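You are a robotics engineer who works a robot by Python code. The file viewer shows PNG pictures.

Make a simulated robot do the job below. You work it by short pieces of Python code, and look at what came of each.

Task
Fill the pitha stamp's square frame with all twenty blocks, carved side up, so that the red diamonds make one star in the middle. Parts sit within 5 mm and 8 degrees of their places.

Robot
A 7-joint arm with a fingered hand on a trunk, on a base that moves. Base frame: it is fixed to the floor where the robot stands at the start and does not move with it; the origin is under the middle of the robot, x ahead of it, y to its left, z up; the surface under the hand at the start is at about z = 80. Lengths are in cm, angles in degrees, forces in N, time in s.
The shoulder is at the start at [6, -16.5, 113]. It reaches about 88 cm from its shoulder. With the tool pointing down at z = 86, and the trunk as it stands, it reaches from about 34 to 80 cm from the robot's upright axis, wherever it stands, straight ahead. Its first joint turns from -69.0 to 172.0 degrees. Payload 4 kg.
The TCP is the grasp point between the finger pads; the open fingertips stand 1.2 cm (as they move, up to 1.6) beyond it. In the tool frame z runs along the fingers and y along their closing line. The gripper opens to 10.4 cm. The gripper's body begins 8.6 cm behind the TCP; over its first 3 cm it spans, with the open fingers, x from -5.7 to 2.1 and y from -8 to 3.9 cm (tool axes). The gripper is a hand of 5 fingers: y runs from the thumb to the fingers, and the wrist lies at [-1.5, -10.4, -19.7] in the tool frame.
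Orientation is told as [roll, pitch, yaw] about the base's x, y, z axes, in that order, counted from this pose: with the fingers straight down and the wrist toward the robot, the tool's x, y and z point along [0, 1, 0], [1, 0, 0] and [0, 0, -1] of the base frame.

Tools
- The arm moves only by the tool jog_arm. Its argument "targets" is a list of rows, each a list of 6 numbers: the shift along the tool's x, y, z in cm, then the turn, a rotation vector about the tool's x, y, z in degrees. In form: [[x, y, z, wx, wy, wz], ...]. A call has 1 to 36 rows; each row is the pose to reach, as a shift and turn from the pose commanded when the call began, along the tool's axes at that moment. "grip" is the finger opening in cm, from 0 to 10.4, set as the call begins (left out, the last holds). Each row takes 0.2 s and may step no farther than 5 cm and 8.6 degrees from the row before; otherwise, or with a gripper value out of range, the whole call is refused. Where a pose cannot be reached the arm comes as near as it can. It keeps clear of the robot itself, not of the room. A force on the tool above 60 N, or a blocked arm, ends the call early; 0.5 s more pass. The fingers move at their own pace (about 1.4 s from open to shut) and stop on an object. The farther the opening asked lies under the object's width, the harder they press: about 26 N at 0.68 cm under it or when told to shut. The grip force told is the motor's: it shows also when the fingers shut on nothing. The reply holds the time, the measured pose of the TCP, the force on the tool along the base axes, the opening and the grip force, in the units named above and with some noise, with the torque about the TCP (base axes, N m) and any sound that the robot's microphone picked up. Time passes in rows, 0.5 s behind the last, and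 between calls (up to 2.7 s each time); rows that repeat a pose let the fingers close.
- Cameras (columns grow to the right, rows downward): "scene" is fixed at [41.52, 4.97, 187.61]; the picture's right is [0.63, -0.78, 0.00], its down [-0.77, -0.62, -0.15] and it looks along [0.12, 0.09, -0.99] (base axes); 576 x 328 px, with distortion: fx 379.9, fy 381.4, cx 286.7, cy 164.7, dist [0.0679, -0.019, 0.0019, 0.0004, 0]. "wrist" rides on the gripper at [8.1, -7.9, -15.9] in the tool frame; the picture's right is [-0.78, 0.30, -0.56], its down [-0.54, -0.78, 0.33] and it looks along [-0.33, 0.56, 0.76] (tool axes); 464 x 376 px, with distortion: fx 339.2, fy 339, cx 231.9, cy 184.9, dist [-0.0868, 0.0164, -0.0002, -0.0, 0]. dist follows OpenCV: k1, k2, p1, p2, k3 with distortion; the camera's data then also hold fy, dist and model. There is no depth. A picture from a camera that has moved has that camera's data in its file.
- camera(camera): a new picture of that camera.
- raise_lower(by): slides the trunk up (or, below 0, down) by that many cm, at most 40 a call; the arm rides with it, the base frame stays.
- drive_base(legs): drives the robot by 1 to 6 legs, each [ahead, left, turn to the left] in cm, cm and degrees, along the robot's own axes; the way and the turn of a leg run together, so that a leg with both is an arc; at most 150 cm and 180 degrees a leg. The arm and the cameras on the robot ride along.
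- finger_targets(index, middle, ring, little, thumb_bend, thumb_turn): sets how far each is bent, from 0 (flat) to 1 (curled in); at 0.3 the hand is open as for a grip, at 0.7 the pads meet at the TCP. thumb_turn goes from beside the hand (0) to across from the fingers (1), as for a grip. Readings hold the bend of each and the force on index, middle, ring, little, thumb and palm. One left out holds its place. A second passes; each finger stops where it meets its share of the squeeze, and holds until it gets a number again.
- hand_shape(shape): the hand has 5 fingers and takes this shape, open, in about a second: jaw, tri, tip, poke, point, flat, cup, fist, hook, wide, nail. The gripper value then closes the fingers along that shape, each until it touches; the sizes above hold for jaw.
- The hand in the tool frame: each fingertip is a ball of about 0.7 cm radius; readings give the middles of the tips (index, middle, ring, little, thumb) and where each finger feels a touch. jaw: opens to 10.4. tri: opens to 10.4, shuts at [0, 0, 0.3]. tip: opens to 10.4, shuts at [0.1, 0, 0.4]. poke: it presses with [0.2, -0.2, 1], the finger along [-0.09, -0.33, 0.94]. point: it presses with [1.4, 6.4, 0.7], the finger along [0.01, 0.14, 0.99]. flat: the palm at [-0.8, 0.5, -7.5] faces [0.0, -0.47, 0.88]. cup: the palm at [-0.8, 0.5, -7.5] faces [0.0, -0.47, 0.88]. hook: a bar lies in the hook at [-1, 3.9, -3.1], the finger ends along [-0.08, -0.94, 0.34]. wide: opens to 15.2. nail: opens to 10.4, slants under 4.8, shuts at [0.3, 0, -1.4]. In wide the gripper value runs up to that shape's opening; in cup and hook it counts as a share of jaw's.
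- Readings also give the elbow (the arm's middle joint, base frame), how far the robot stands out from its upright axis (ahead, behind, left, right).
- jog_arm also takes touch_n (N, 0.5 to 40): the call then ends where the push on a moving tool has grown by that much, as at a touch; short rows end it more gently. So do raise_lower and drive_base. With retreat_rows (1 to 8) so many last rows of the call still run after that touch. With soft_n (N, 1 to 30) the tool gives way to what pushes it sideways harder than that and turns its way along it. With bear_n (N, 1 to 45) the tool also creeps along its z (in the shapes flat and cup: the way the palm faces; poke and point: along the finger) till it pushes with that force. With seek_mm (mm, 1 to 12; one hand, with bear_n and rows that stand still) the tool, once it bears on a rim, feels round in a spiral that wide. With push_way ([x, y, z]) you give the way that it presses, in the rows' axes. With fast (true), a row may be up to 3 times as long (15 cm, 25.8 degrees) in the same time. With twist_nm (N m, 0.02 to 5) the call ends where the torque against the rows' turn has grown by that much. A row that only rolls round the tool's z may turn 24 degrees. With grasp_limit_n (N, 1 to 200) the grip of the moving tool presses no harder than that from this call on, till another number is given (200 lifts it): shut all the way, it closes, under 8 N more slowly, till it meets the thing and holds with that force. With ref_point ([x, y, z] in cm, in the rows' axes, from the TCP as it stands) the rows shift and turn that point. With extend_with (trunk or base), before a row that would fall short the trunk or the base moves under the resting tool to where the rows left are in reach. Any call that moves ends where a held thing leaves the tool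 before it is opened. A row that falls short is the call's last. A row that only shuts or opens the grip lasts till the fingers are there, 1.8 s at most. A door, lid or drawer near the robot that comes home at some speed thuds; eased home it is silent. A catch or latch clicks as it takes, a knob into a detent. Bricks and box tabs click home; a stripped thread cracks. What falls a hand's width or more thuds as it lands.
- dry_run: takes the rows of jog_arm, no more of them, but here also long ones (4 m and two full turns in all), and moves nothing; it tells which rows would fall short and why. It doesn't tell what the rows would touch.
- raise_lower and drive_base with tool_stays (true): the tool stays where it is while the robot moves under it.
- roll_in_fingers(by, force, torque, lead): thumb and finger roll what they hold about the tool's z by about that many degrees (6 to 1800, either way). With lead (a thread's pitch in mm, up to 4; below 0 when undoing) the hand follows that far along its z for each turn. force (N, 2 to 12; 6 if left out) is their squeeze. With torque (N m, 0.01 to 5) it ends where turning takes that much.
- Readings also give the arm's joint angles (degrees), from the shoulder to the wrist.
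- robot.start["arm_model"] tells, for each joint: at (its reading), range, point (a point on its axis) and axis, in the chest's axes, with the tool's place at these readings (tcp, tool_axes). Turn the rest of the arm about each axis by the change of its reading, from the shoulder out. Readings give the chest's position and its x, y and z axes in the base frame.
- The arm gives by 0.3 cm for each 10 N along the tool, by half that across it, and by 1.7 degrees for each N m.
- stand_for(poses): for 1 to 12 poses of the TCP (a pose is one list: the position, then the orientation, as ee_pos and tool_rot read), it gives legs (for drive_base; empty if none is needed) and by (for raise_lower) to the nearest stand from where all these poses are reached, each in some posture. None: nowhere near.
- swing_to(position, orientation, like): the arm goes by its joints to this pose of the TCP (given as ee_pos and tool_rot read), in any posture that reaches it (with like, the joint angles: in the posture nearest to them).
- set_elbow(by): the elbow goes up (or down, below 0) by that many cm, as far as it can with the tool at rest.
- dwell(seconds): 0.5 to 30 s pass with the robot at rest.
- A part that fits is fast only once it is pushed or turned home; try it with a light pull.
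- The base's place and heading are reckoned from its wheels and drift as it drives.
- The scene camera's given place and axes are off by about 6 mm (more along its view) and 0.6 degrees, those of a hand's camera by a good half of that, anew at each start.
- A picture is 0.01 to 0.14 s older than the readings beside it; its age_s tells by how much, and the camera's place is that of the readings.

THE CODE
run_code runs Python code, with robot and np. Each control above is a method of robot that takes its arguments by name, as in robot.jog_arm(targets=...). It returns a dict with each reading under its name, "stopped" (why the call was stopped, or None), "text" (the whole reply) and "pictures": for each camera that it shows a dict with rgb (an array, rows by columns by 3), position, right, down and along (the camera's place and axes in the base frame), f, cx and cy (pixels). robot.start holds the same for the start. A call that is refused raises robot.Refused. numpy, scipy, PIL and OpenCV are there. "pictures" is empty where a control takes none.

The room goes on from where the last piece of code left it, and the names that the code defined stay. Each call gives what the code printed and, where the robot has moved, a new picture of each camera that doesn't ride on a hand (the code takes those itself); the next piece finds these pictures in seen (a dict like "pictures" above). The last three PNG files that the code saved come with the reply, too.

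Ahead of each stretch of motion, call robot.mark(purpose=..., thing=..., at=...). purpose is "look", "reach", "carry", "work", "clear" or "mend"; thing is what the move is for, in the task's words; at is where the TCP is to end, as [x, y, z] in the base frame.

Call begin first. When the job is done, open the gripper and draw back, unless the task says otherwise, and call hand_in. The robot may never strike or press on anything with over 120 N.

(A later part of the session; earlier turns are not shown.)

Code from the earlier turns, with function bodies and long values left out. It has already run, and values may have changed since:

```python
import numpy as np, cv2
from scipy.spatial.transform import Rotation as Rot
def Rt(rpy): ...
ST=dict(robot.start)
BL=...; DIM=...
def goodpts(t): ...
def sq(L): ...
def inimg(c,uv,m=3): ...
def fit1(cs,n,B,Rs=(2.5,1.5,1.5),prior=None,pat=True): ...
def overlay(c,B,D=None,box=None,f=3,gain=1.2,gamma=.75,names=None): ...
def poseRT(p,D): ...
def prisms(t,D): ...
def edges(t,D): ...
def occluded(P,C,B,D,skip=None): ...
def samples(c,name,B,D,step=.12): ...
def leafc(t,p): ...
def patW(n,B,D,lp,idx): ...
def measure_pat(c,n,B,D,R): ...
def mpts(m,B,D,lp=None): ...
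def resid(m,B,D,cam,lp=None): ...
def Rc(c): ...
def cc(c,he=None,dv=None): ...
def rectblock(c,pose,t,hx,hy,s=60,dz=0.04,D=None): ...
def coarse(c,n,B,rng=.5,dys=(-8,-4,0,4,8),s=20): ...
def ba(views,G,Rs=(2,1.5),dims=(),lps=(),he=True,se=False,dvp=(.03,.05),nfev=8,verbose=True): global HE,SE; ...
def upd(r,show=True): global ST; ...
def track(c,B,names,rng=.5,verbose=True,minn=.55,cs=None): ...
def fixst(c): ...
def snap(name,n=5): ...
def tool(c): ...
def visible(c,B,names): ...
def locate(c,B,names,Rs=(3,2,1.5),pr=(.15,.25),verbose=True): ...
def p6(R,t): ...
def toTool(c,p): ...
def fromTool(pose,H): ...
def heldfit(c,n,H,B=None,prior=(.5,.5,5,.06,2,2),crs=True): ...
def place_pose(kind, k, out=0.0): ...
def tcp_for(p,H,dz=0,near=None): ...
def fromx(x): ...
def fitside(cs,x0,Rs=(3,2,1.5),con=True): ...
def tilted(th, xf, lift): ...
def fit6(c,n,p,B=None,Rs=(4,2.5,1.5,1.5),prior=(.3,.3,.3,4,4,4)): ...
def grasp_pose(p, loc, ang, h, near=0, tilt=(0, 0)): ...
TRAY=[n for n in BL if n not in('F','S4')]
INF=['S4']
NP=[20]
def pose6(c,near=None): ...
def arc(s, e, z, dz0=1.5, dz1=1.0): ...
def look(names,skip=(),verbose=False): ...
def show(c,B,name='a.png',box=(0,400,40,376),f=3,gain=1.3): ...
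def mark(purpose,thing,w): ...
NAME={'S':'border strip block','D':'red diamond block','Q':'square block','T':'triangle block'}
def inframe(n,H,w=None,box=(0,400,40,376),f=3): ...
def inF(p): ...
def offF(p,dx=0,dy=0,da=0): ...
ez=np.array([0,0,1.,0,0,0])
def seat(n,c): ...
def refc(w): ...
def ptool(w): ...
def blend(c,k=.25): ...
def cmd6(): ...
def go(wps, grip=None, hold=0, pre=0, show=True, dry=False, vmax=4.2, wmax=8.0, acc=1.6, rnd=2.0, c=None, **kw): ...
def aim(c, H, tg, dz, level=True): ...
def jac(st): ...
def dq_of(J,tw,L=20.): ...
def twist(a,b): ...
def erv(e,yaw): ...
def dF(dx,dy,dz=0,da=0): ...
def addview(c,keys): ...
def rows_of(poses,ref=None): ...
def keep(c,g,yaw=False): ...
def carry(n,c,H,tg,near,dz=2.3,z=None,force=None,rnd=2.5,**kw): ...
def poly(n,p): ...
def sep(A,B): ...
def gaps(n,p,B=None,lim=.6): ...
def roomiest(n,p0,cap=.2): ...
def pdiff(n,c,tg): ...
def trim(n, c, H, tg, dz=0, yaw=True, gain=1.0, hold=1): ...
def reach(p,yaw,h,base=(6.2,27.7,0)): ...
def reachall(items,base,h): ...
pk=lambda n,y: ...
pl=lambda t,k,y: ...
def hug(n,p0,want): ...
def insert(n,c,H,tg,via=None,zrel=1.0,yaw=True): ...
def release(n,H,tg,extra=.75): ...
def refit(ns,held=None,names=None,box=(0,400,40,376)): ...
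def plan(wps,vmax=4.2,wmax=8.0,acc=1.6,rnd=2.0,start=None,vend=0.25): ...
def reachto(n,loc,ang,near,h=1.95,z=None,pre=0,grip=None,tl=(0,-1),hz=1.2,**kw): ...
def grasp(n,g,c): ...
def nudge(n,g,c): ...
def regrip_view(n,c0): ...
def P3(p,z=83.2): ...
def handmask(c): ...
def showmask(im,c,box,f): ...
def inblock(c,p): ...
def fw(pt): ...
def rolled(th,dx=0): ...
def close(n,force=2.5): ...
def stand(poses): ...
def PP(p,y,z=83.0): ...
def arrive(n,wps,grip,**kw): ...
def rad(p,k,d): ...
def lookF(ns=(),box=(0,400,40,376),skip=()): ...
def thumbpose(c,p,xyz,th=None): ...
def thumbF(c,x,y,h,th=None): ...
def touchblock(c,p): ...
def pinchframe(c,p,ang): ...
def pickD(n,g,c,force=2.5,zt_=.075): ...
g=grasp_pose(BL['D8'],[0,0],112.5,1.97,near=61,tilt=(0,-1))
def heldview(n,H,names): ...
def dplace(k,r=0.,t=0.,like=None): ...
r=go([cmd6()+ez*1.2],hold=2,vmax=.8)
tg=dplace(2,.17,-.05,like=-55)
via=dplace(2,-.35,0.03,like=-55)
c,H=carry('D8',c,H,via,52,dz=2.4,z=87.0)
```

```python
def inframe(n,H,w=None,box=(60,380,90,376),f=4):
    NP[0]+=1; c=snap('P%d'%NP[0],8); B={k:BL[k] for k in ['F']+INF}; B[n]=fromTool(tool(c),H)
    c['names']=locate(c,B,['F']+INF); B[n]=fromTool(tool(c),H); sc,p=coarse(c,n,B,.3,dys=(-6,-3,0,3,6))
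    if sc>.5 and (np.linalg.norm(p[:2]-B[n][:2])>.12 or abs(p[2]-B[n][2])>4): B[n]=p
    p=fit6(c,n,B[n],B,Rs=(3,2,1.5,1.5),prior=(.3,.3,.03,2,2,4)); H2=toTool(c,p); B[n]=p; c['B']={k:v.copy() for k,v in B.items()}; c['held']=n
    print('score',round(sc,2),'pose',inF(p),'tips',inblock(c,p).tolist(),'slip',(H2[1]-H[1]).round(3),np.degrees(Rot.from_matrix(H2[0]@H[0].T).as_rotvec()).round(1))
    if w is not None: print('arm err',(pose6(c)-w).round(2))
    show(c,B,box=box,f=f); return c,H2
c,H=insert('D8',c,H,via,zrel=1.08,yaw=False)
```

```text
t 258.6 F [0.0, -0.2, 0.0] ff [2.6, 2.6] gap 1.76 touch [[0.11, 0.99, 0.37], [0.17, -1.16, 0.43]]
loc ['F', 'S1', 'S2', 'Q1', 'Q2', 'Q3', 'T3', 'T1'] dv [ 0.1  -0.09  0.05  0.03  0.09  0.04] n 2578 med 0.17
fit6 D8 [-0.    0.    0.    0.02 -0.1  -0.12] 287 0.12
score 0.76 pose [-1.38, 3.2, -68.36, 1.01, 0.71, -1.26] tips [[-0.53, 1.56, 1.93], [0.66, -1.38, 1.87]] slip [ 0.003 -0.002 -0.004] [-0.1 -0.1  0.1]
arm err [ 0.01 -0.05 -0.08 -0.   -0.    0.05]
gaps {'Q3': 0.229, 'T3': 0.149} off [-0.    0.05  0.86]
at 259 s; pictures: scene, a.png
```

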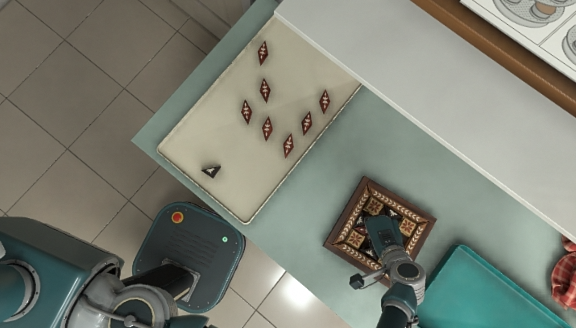

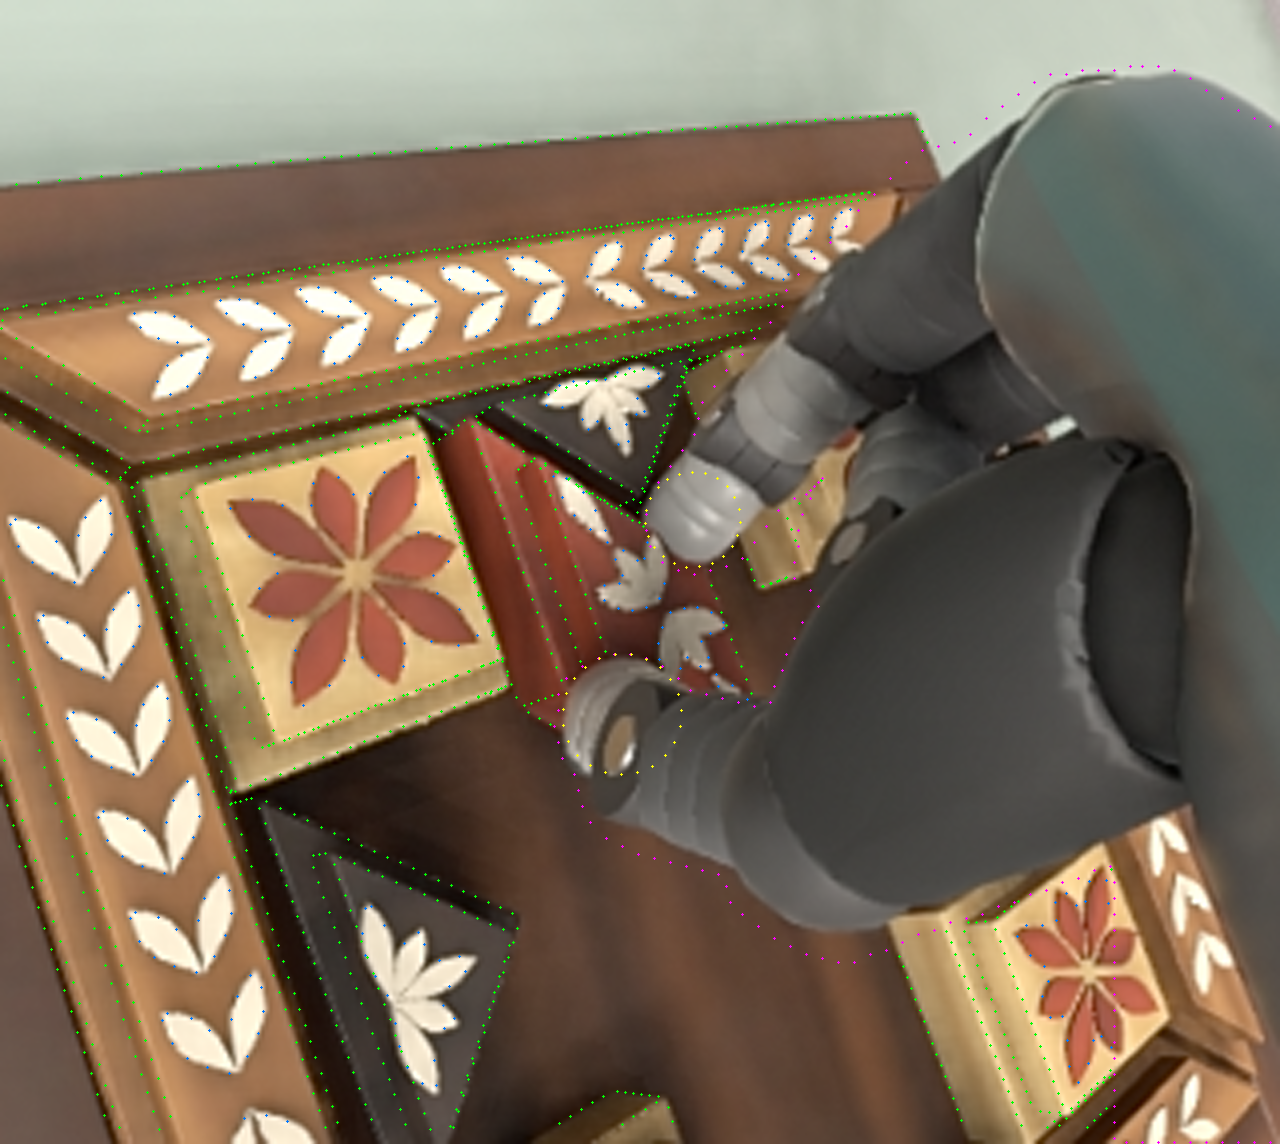

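```python
def slide(n,c,H,tg,dz=0,push=()):
    d=pdiff(n,c,tg); w=pose6(c)+[d[0],d[1],dz,0,0,0]
    r=go([w],c=c,vmax=.25,acc=.3,hold=0,show=False); print('t',r['time'],'F',r['contact_force'],'ff',[r['finger forces'][i] for i in(0,4)],'step',d.round(2))
    NP[0]+=1; c2=snap('P%d'%NP[0],8); B={k:BL[k] for k in ['F']+INF}; B[n]=fromTool(tool(c2),H); locate(c2,B,[k for k in ['F']+INF if k not in push],verbose=False); B[n]=fromTool(tool(c2),H)
    o=track(c2,B,push,rng=.4,verbose=False,minn=.5); BL.update(o); print({k:inF(v)[:3] for k,v in o.items()})
    c,H=inframe(n,H,w); print('gaps',gaps(n,c['B'][n]),'off',pdiff(n,c,tg).round(2)); return c,H
c,H=slide('D8',c,H,tg,push=['T3','Q3'])
```

```text
t 259.6 F [1.0, -4.0, 1.4] ff [5.6, 3.6] step [-0.19  0.54  0.86]
{'T3': [-0.23, 6.34, -89.7], 'Q3': [-5.1, 4.99, 0.01]}
loc ['F', 'S1', 'S2', 'Q2', 'Q3', 'T3', 'T1'] dv [ 0.16 -0.01 -0.08  0.29 -0.04  0.16] n 2418 med 0.18
fit6 D8 [ 0.07 -0.11  0.   -0.78 -2.24  0.97] 295 0.18
score 0.74 pose [-1.3, 3.44, -67.69, 0.93, 2.37, -2.6] tips [[-0.55, 1.75, 1.82], [0.67, -1.49, 1.95]] slip [-0.12  -0.041  0.001] [-0.8 -2.2 -1. ]
arm err [ 0.17 -0.2  -0.08  0.37 -0.24 -0.26]
gaps {'S1': 0.379, 'Q3': 0.315, 'T3': 0.014} off [-0.22  0.29  0.19]
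at 260 s; pictures: scene, a.png
```

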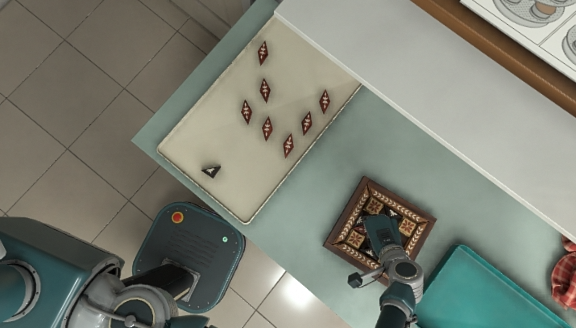

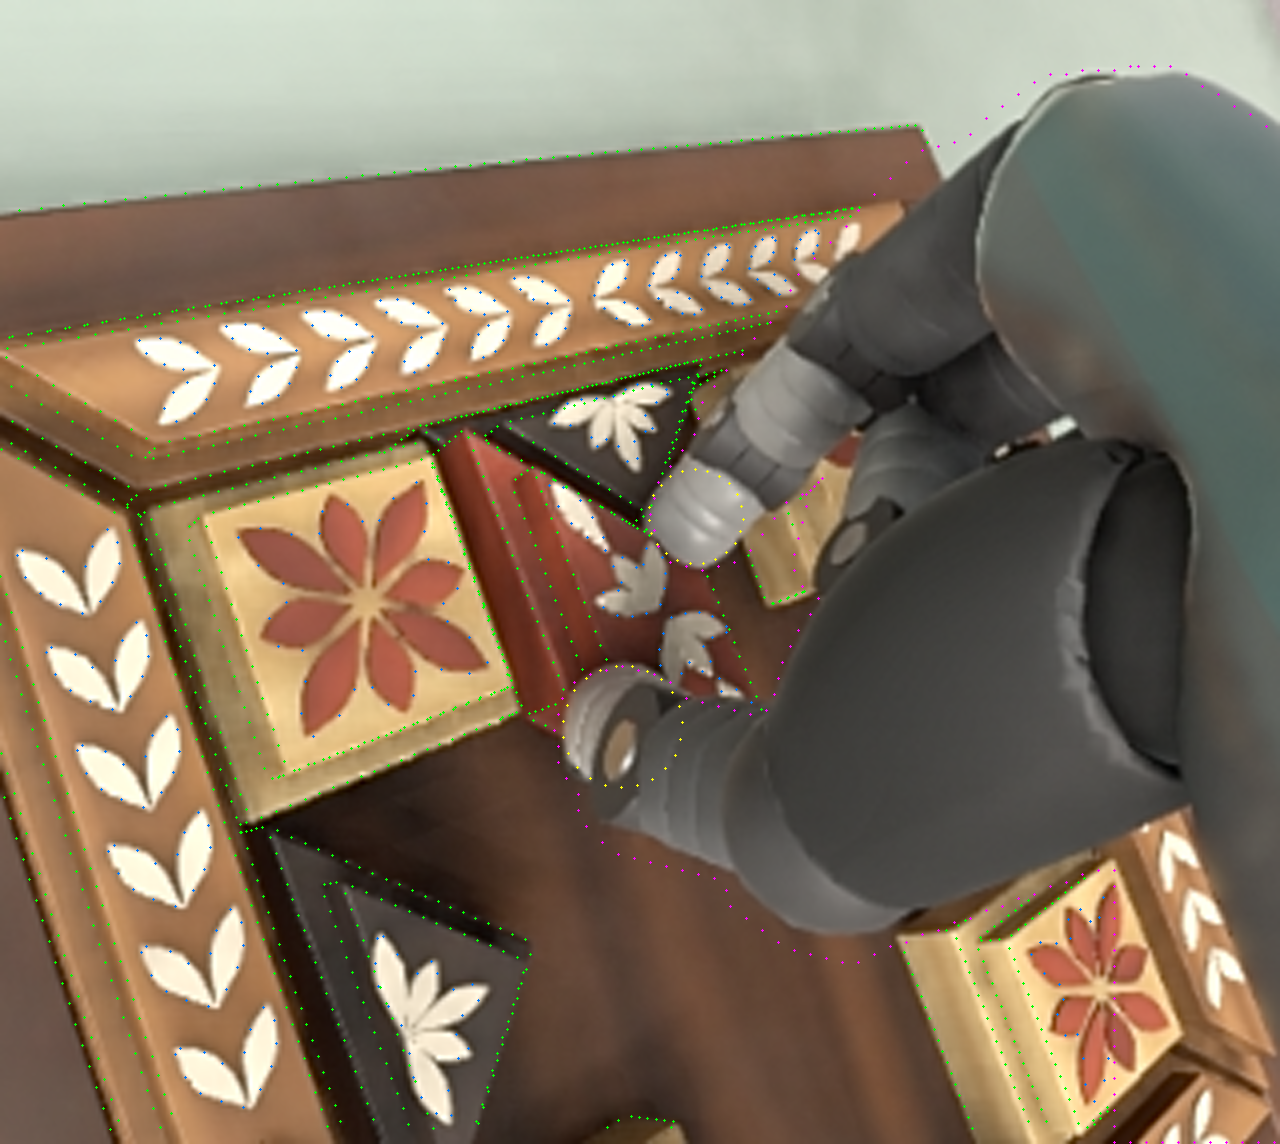

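```python
old=tg.copy(); tg=hug('D8',dplace(2,.1,0,like=-55),{'T3':.04,'Q3':.04}); print(inF(tg),gaps('D8',tg))
nT=dF(-.707,-.707); w=cmd6()+np.r_[tg[:2]-old[:2],0,0,0,0]+ez*.06
r=go([w+nT*.08,w],vmax=.2,rnd=0,show=False); print(r['contact_force'],r['finger forces'])
c,H=inframe('D8',H); print(gaps('D8',c['B']['D8']),pdiff('D8',c,tg))
```

```text
[-1.58, 3.69, -67.5, 0.0, 0.0, 0.0] {'S1': 0.133, 'Q3': 0.04, 'T3': 0.04}
[1.7, -2.0, -0.2] [4.7, 0.0, 0.0, 0.1, 3.6, 0.0]
loc ['F', 'S1', 'S2', 'Q1', 'Q2', 'Q3', 'T3', 'T1'] dv [ 0.14  0.03 -0.09  0.28  0.05  0.18] n 2488 med 0.17
fit6 D8 [ 0.   -0.03  0.   -1.03 -0.44  0.18] 293 0.15
score 0.74 pose [-1.33, 3.42, -67.64, 1.01, 2.29, -3.76] tips [[-0.54, 1.77, 1.84], [0.67, -1.48, 1.93]] slip [-0.022 -0.026 -0.002] [ 0.5 -1.  -0.2]
{'S1': 0.402, 'Q3': 0.291, 'T3': 0.048} [-0.2615739   0.21943628  0.14491535]
at 260 s; pictures: scene, a.png
```

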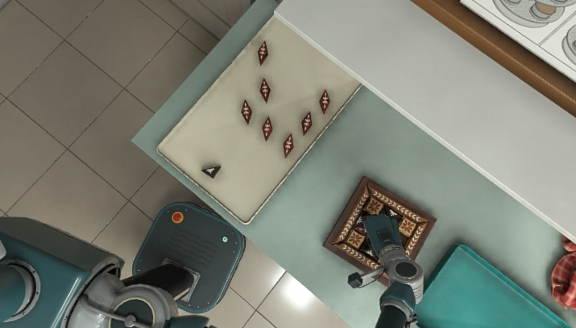

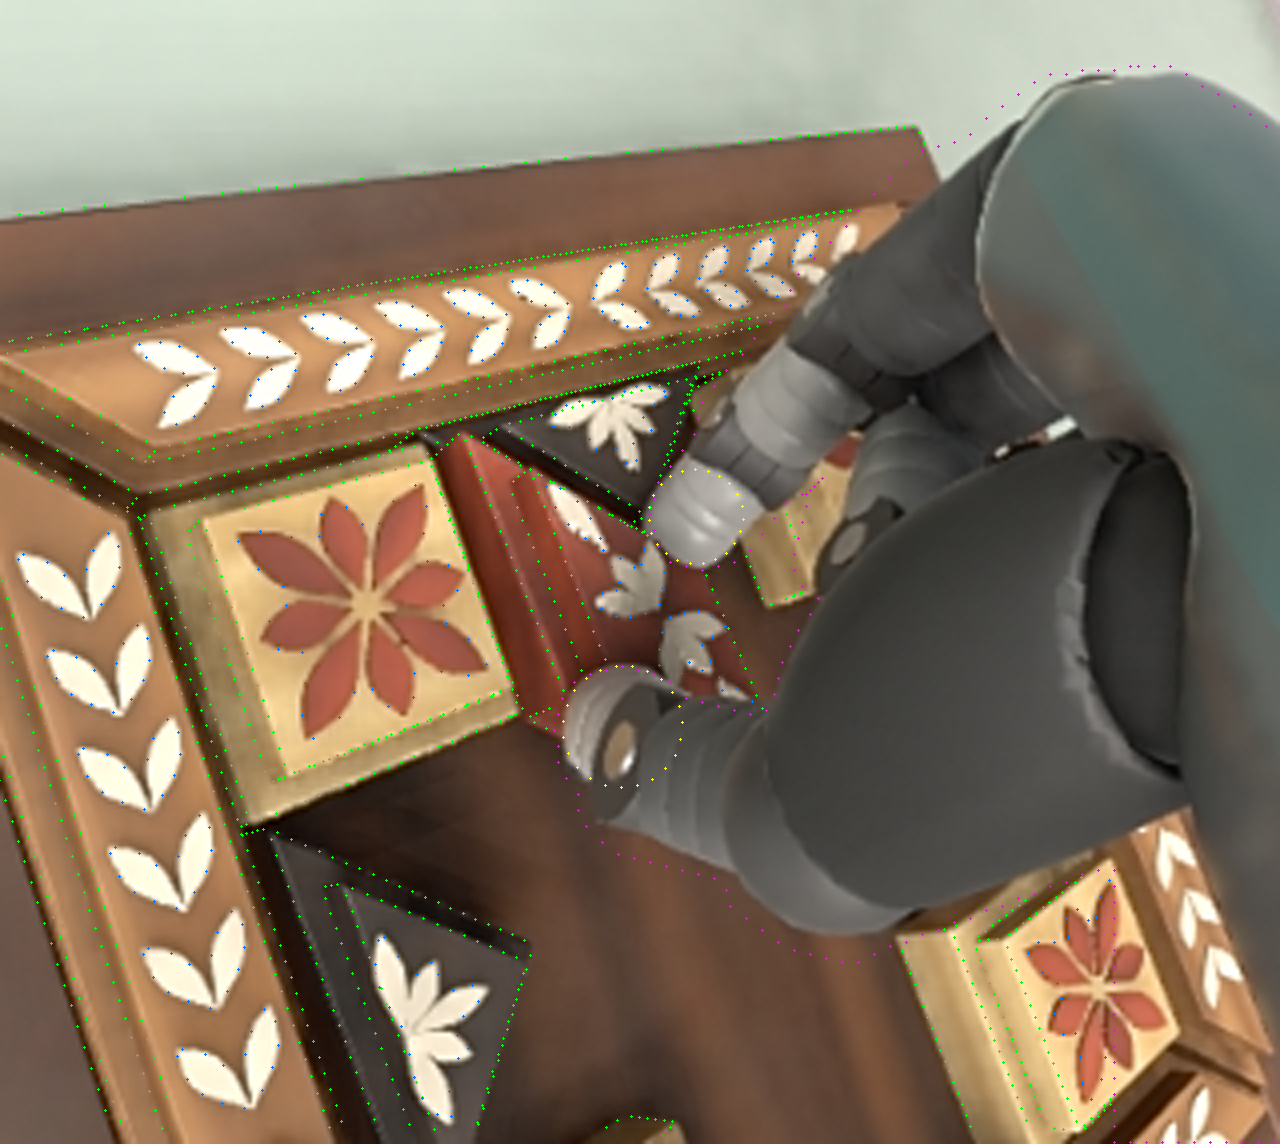

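```python
print(ST['touch'],touchblock(c,BL['T3']))
al=dF(-.707,.707); s=cmd6()
r=go([s-al*.33,s-al*.33+ez*.2,s+ez*.2-al*.03],vmax=.25,rnd=0.03,show=False); print(r['contact_force'],r['finger forces'])
c,H=inframe('D8',H); print(gaps('D8',c['B']['D8']),pdiff('D8',c,tg))
```

```text
[[0.22, 1.34, 0.77], None, None, None, [0.01, -1.28, 0.37]] [[1.68, -0.13, 2.52], None, None, None, [3.63, -1.91, 2.85]]
[-0.5, 1.2, 0.0] [2.6, 0.0, 0.1, 0.0, 2.6, 0.1]
loc ['F', 'S1', 'S2', 'Q1', 'Q2', 'Q3', 'T3', 'T1'] dv [ 0.05 -0.11 -0.18  0.15  0.04  0.17] n 2453 med 0.17
fit6 D8 [-0.07  0.07  0.01  1.24  1.62 -0.81] 296 0.14
score 0.74 pose [-1.48, 3.58, -68.26, 1.21, 1.4, -1.86] tips [[-0.62, 1.65, 1.85], [0.73, -1.47, 1.92]] slip [ 0.104  0.011 -0.007] [0.1 2.  0.9]
{'S1': 0.223, 'Q3': 0.135, 'T3': 0.0} [-0.10305343  0.08762314  0.75846586]
at 261 s; pictures: scene, a.png
```

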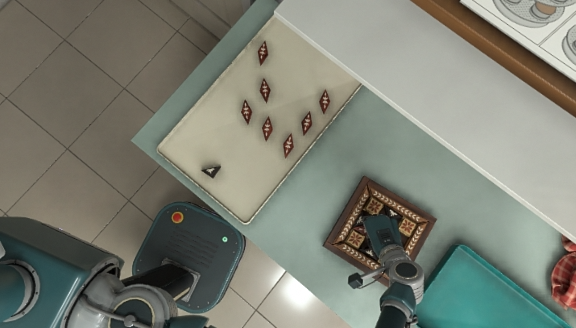

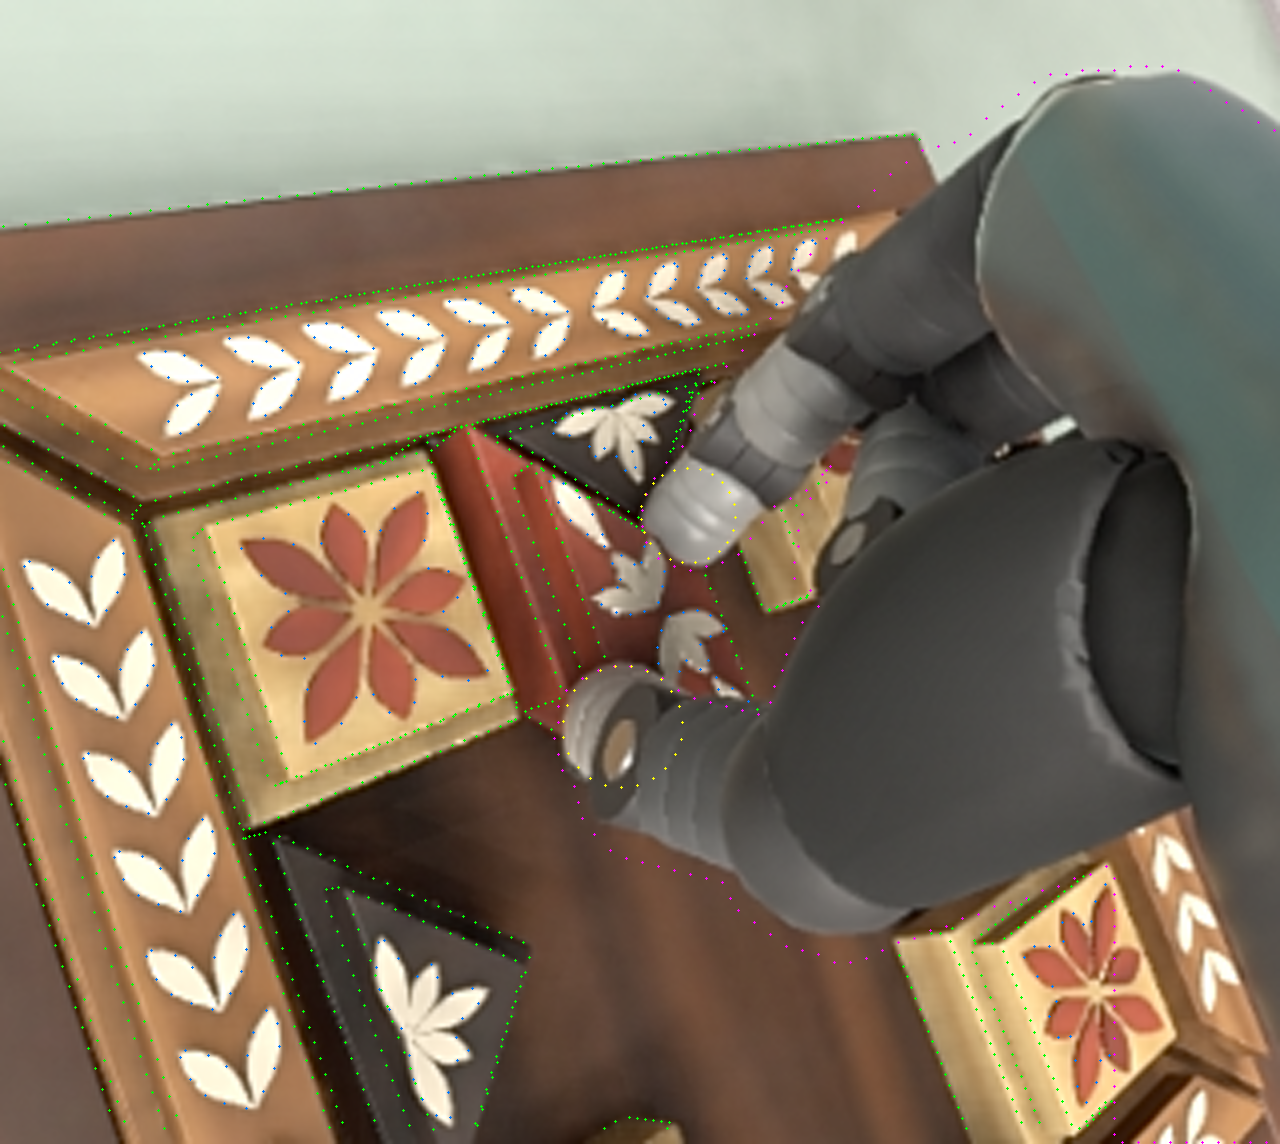

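```python
c,H=trim('D8',c,H,tg,dz=-.04,yaw=False,hold=0)
mark('clear',NAME['D'],cmd6()); c=release('D8',H,tg,extra=.25); print(ST['finger_gap'],ST['fingertips'])
```

```text
t 261.8 F [-0.6, -0.6, -0.1] ff [2.6, 2.8] gap 1.75 step [-0.1   0.09 -0.04  0.    0.    0.  ]
loc ['F', 'S1', 'S2', 'Q1', 'Q2', 'Q3', 'T3', 'T1'] dv [-0.02 -0.08 -0.03  0.34  0.01  0.25] n 2414 med 0.16
fit6 D8 [-0.03  0.    0.01  0.14  0.51  1.04] 261 0.14
score 0.75 pose [-1.57, 3.72, -67.17, 1.13, 1.0, -1.27] tips [[-0.59, 1.68, 1.85], [0.71, -1.47, 1.91]] slip [ 0.021 -0.015 -0.006] [ 0.2  0.5 -1. ]
arm err [ 0.02  0.03 -0.04  0.21 -0.05  0.04]
gaps {'S1': 0.107, 'Q3': 0.032, 'T3': 0.026} off [ 0.   -0.04 -0.33]
fit6 D8 [-0.16  0.01  0.21  0.76  0.5   0.77] 256 0.13
t 263.1 landed 0.83 [-1.49, 3.65, -66.34, 0.0, 0.0, 0.0] (250, 0.12) 6dof [-1.65, 3.68, -65.57, 0.21, -0.03, 0.91] gaps {'S1': 0.198, 'Q3': 0.058, 'T3': 0.018} ff [0.1, 0.0] []
2.1 [[0.06, 1.93, 0.41], [-0.9, -0.42, -4.78], [-2.55, -0.73, -5.63], [-3.71, -0.79, -6.17], [0.04, -1.9, 0.31]]
at 263 s; pictures: scene, a.png
```

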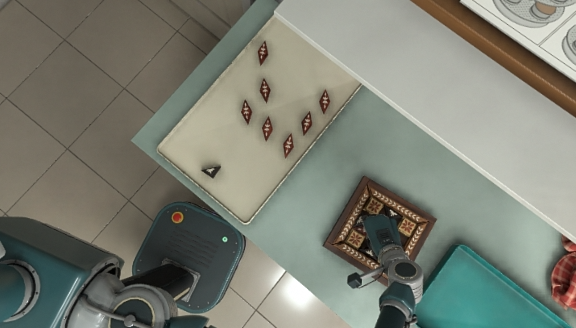

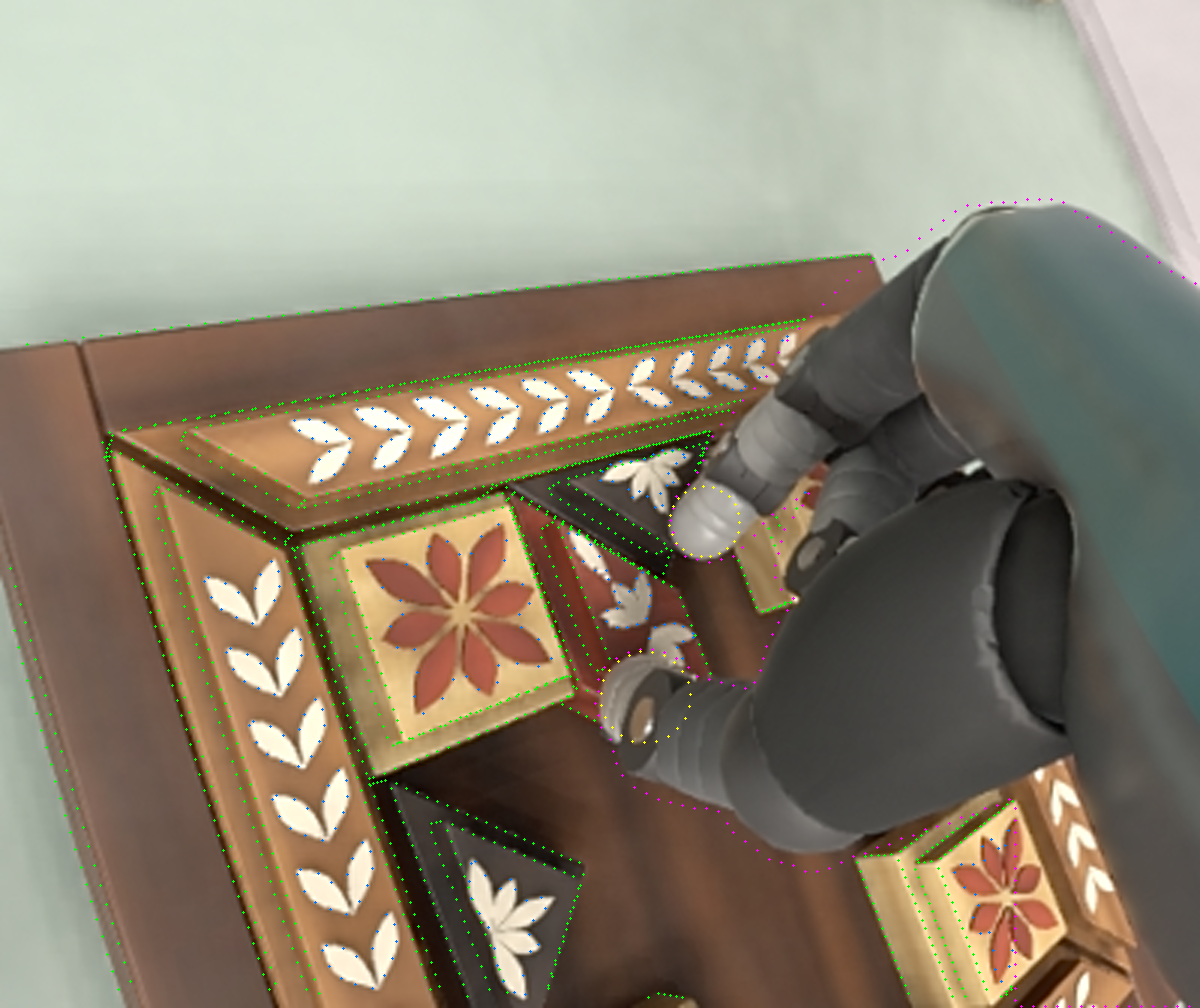

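```python
PIN=np.array([0,-.07,.35]); g=grasp_pose(BL['T2'],[.6,0],180,1.08,near=50,tilt=(0,-1)); mark('reach',NAME['T'],g)
W=arc(cmd6(),g+ez*3.3,86.2); assert go(W,dry=True,rnd=2.5); r=go(W,rnd=2.5)
r=upd(robot.hand_shape(shape='tri'),False)
r=go([cmd6()-ez*1.1],grip=3.7,vmax=.3,hold=1,show=False)
c=look(TRAY,verbose=True); BL.update(track(c,BL,['T2'])); print('arm err',(pose6(c)-cmd6()).round(2),inblock(c,BL['T2']).tolist(),ST['fingertips']); blend(c); show(c,{k:BL[k] for k in TRAY},box=(140,320,110,290),f=6,gain=1.3)
```

```text
16 every row is in reach
t 267.4 pos [39.53, 29.62, 85.39] rot [0.1, -1.1, 50.6] F [-0.6, -0.1, 0.4] gap 2.11 gf 0.1 ff [0.0, 0.0] tips [[0.06, 1.93, 0.41], [0.04, -1.9, 0.31]] touch None cam [  8.2   -7.93 -15.93] stop None 
   rows 16 q [57.9, 59.0, -106.5, 137.8, 8.9, -55.4, 67.3] elbow [38.38, -9.97, 114.38] chest z 125.21 []
loc ['D1', 'T2'] dv [ 0.06  0.11  0.04  0.02 -0.09 -0.12] n 792 med 0.09
T2 0.94 [  39.89   29.96 -129.42] d [ 0.   -0.    0.09] (346, 0.08)
arm err [ 0.08  0.08 -0.06 -0.05  0.02 -0.06] [[-2.06, -0.88, 3.21], [-2.35, 0.9, 3.24], [3.26, -0.05, 3.17]] [[0.89, 2.48, 0.41], [-0.89, 2.77, 0.38], [-2.55, -0.73, -5.63], [-3.66, -0.77, -6.32], [0.05, -2.84, 0.36]]
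at 270 s; pictures: scene, a.png
```

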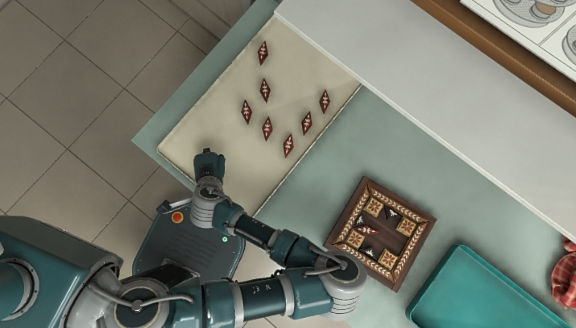

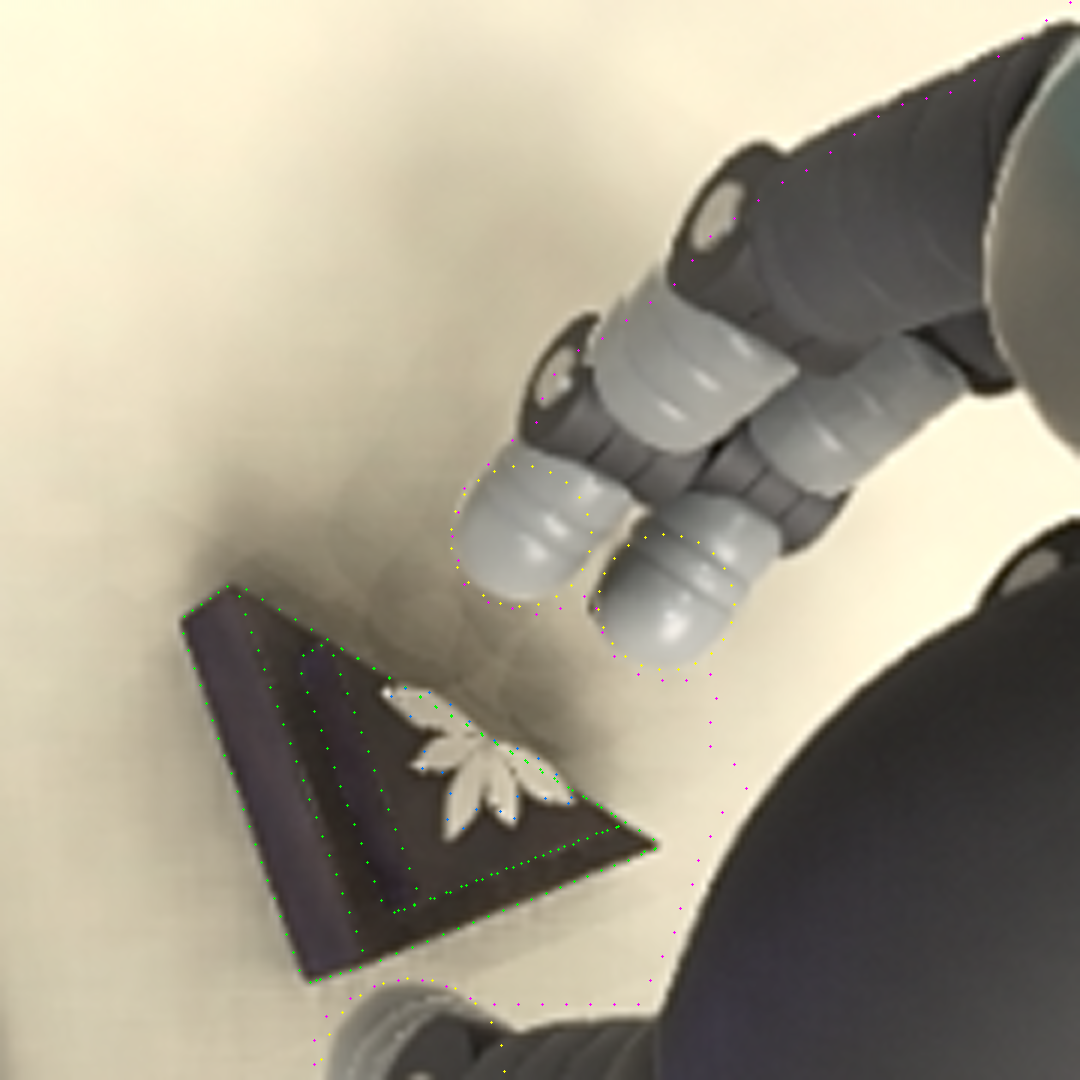

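```python
g=grasp_pose(BL['T2'],[.55,0],180,1.08,near=50,tilt=(0,-1)); c=grasp('T2',g,c)
r=upd(robot.jog_arm(targets=[[0]*6],grip=2.85,grasp_limit_n=2.5)); print(r['fingertips'],r['finger forces'])
c=look(TRAY,skip=['T2']); o=track(c,BL,['T2']); print(inblock(c,o['T2'])); show(c,{**{k:BL[k] for k in TRAY},**o},box=(140,320,110,290),f=6,gain=1.3)
```

```text
before closing [[-2.06, -0.96, 1.13], [-2.01, 0.92, 1.07], [3.17, -0.11, 1.15]] ff [0.1, 0.0] err [-0.06 -0.04  0.04  0.02  0.03 -0.01] dv [-0.17  0.06 -0.1  -0.05 -0.04 -0.1 ]
t 272.2 pos [39.4, 29.48, 82.34] rot [0.1, -1.1, 50.6] F [1.4, -0.1, -0.6] gap 2.96 gf 2.7 ff [0.0, 0.1] tips [[0.89, 1.92, 0.36], [-0.06, -2.08, 0.28]] touch None cam [  7.97  -7.66 -15.77] stop None 
[[0.89, 1.92, 0.36], [-0.87, 2.2, 0.44], [-2.57, -0.68, -5.68], [-3.58, -0.76, -6.29], [-0.06, -2.08, 0.28]] [0.0, 0.1, 0.1, 0.0, 0.1, 0.0]
T2 0.91 [  40.05   29.73 -123.08] d [ 0.16 -0.23  6.34] (208, 0.12)
[[-1.59 -0.86  1.22]
 [-1.68  0.92  1.14]
 [ 2.49 -0.36  1.24]]
at 272 s; pictures: scene, a.png
```

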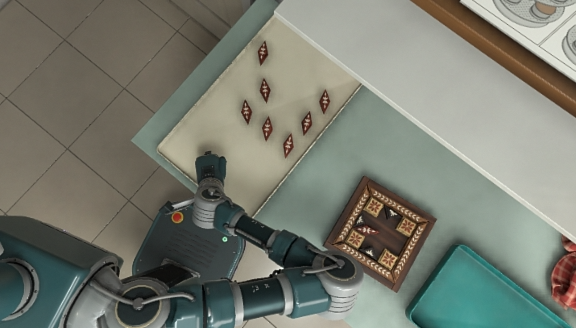

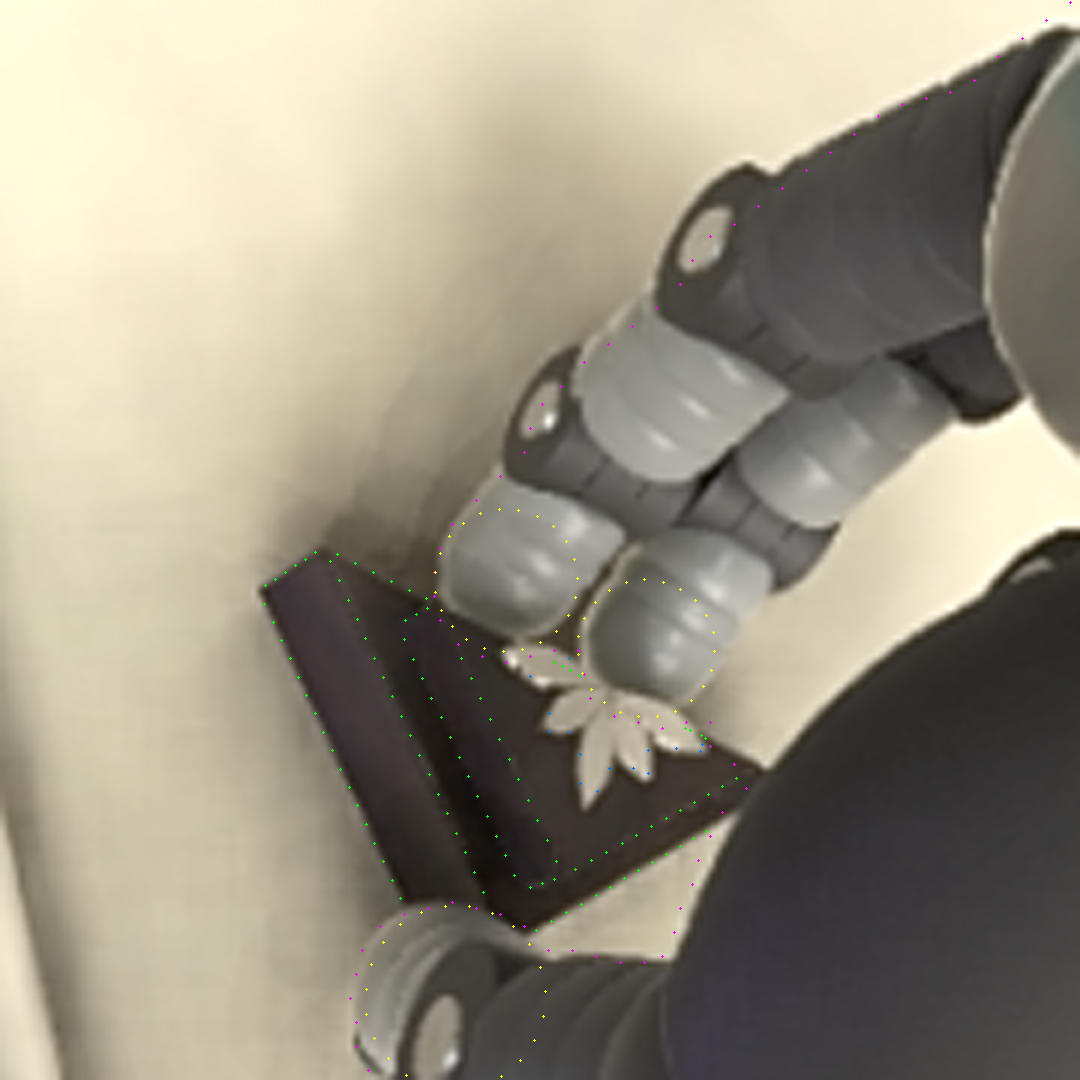

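```python
BL.update(o); R_,t_=poseRT(BL['T2'],DIM); w=pose6(c)+np.r_[R_@[.06,.33,-.08],0,0,0]
r=go([w],c=c,grip=3.3,pre=1,vmax=.3,show=False)
c=look(TRAY,skip=['T2']); o=track(c,BL,['T2']); BL.update(o); tb=inblock(c,BL['T2']); print(tb,ST['fingertips']); show(c,{k:BL[k] for k in TRAY},box=(140,320,110,290),f=6,gain=1.3)
```

```text
T2 0.91 [  39.94   29.49 -120.21] d [-0.11 -0.24  2.87] (259, 0.11)
[[-2.12 -0.65  1.15]
 [-1.72  1.12  1.21]
 [ 2.84 -0.48  1.11]] [[0.96, 2.36, 0.41], [-0.85, 2.25, 0.35], [-2.45, -0.68, -5.57], [-3.66, -0.82, -6.31], [0.0, -2.51, 0.38]]
at 274 s; pictures: scene, a.png
```

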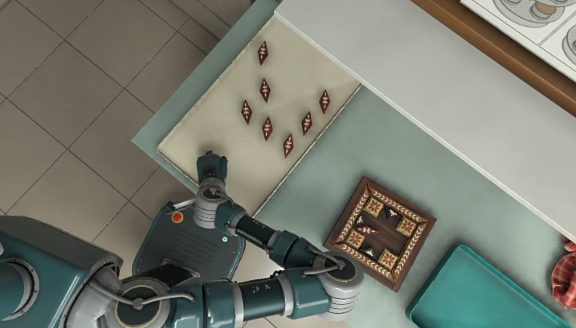

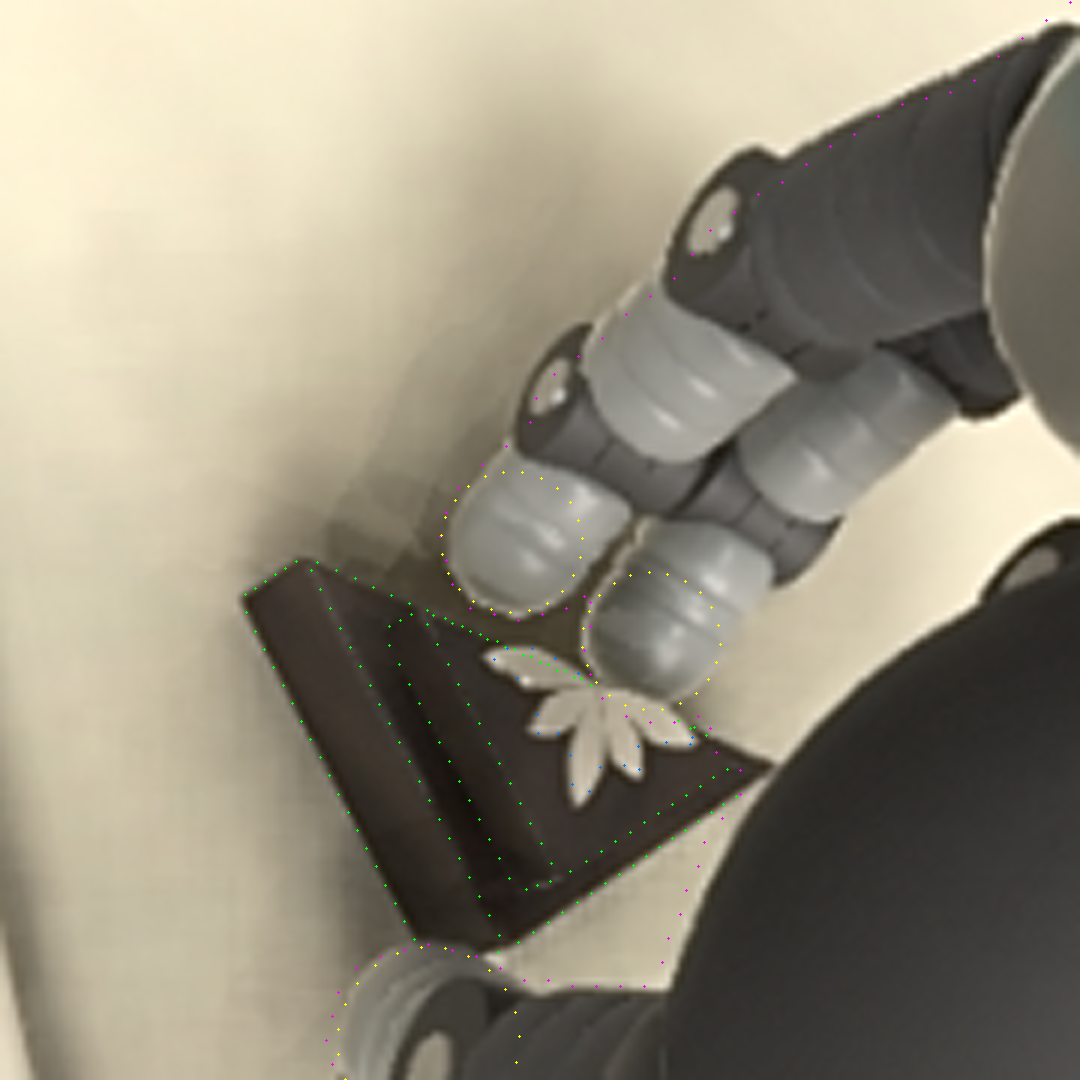

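```python
def thumb_at(c,p,xyz,yaw):
    R,t=poseRT(np.array(p),DIM); e=pose6(c)[3:].copy(); e[2]=yaw; return np.r_[t+R@np.array(xyz)-Rt(e)@np.array([0,-2.5,.32]),e]
yw=BL['T2'][2]+180; W=[thumb_at(c,BL['T2'],[2.87,-.2,1.12],(yw+pose6(c)[5])/2),thumb_at(c,BL['T2'],[2.82,0,1.12],yw)]
mark('mend',NAME['T'],W[-1]); r=go(W,c=c,vmax=1.5,wmax=3.5,acc=.6,rnd=.1,show=False)
c=look(TRAY,skip=['T2']); o=track(c,BL,['T2']); BL.update(o); tb=inblock(c,BL['T2']); print(tb,ST['fingertips'],pose6(c)); show(c,{k:BL[k] for k in TRAY},box=(140,320,110,290),f=6,gain=1.3)
```

```text
T2 0.93 [  39.97   29.51 -120.24] d [ 0.03  0.02 -0.03] (252, 0.12)
[[-2.02 -0.98  0.95]
 [-1.91  0.83  1.  ]
 [ 2.85 -0.03  0.9 ]] [[0.96, 2.36, 0.41], [-0.85, 2.25, 0.35], [-2.45, -0.68, -5.57], [-3.66, -0.82, -6.31], [0.0, -2.51, 0.38]] [39.7828677  29.22941261 81.98482762  0.17629619 -0.84835239 59.70984286]
at 275 s; pictures: scene, a.png
```

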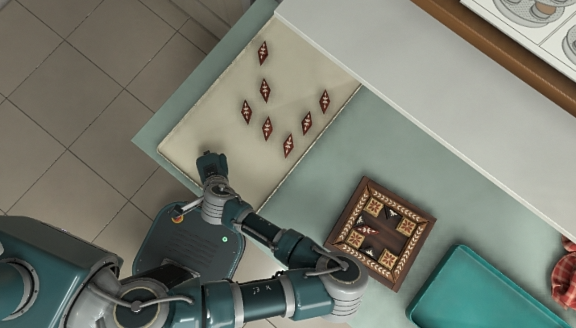

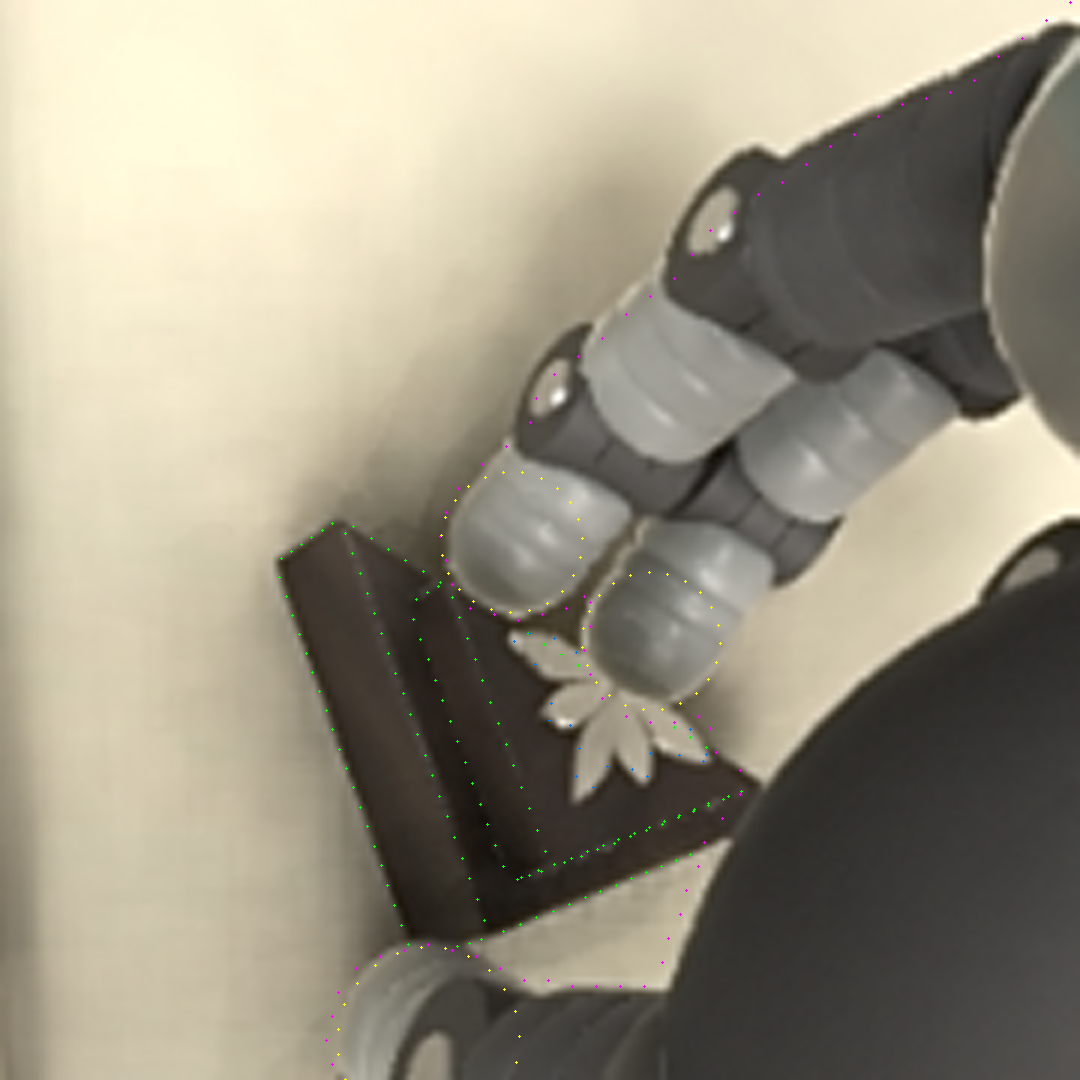

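```python
c=look(TRAY,verbose=True); tb=inblock(c,BL['T2']); print(tb); R_,t_=poseRT(BL['T2'],DIM)
w=pose6(c)+np.r_[R_@(np.array([2.72,.04,1.1])-tb[2]),0,0,0]; r=go([w],c=c,vmax=.3,show=False)
c=look(TRAY,verbose=True); tb=inblock(c,BL['T2']); print(tb)
assert abs(tb[2,1]-.04)<.09
c,H=close('T2',2.5); print(touchblock(c,c['B']['T2']))
```

```text
loc ['D1', 'T2'] dv [ 0.   -0.04 -0.05 -0.01 -0.01  0.03] n 643 med 0.12
[[-2.03 -0.97  0.93]
 [-1.92  0.84  0.98]
 [ 2.84 -0.02  0.88]]
loc ['D1', 'T2'] dv [-0.02 -0.02 -0.09  0.01 -0.01  0.13] n 678 med 0.12
[[-2.16 -0.87  1.08]
 [-2.05  0.94  1.13]
 [ 2.71  0.09  1.03]]
t 276.8 pos [39.95, 29.34, 82.24] rot [0.3, -1.0, 59.5] F [0.7, -0.1, -0.3] gap 2.52 gf 2.4 ff [1.7, 3.0] tips [[0.9, 1.94, 0.44], [0.02, -2.14, 0.31]] touch [[0.88, 1.25, 0.46], [-0.85, 1.38, 0.44], None, None, [-0.02, -1.52, 0.21]] cam [  8.11  -7.9  -15.8 ] stop None 
[1.7, 1.6, 0.1, 0.1, 3.0, 0.1]
T2 0.91 [  40.09   29.65 -119.05] d [0.12 0.14 1.18] (217, 0.12)
fit6 T2 [-0.01  0.    0.01  0.22  0.46  0.1 ] 217 0.12
tips in block [[-1.6, -0.77, 1.09], [-1.63, 0.88, 1.13], [2.5, 0.01, 1.16]] H [0.097 0.338 1.514]
[[-0.91, -0.77, 1.06], [-1.0, 0.97, 1.09], None, None, [1.88, 0.07, 1.27]]
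at 277 s; pictures: scene, a.png
```

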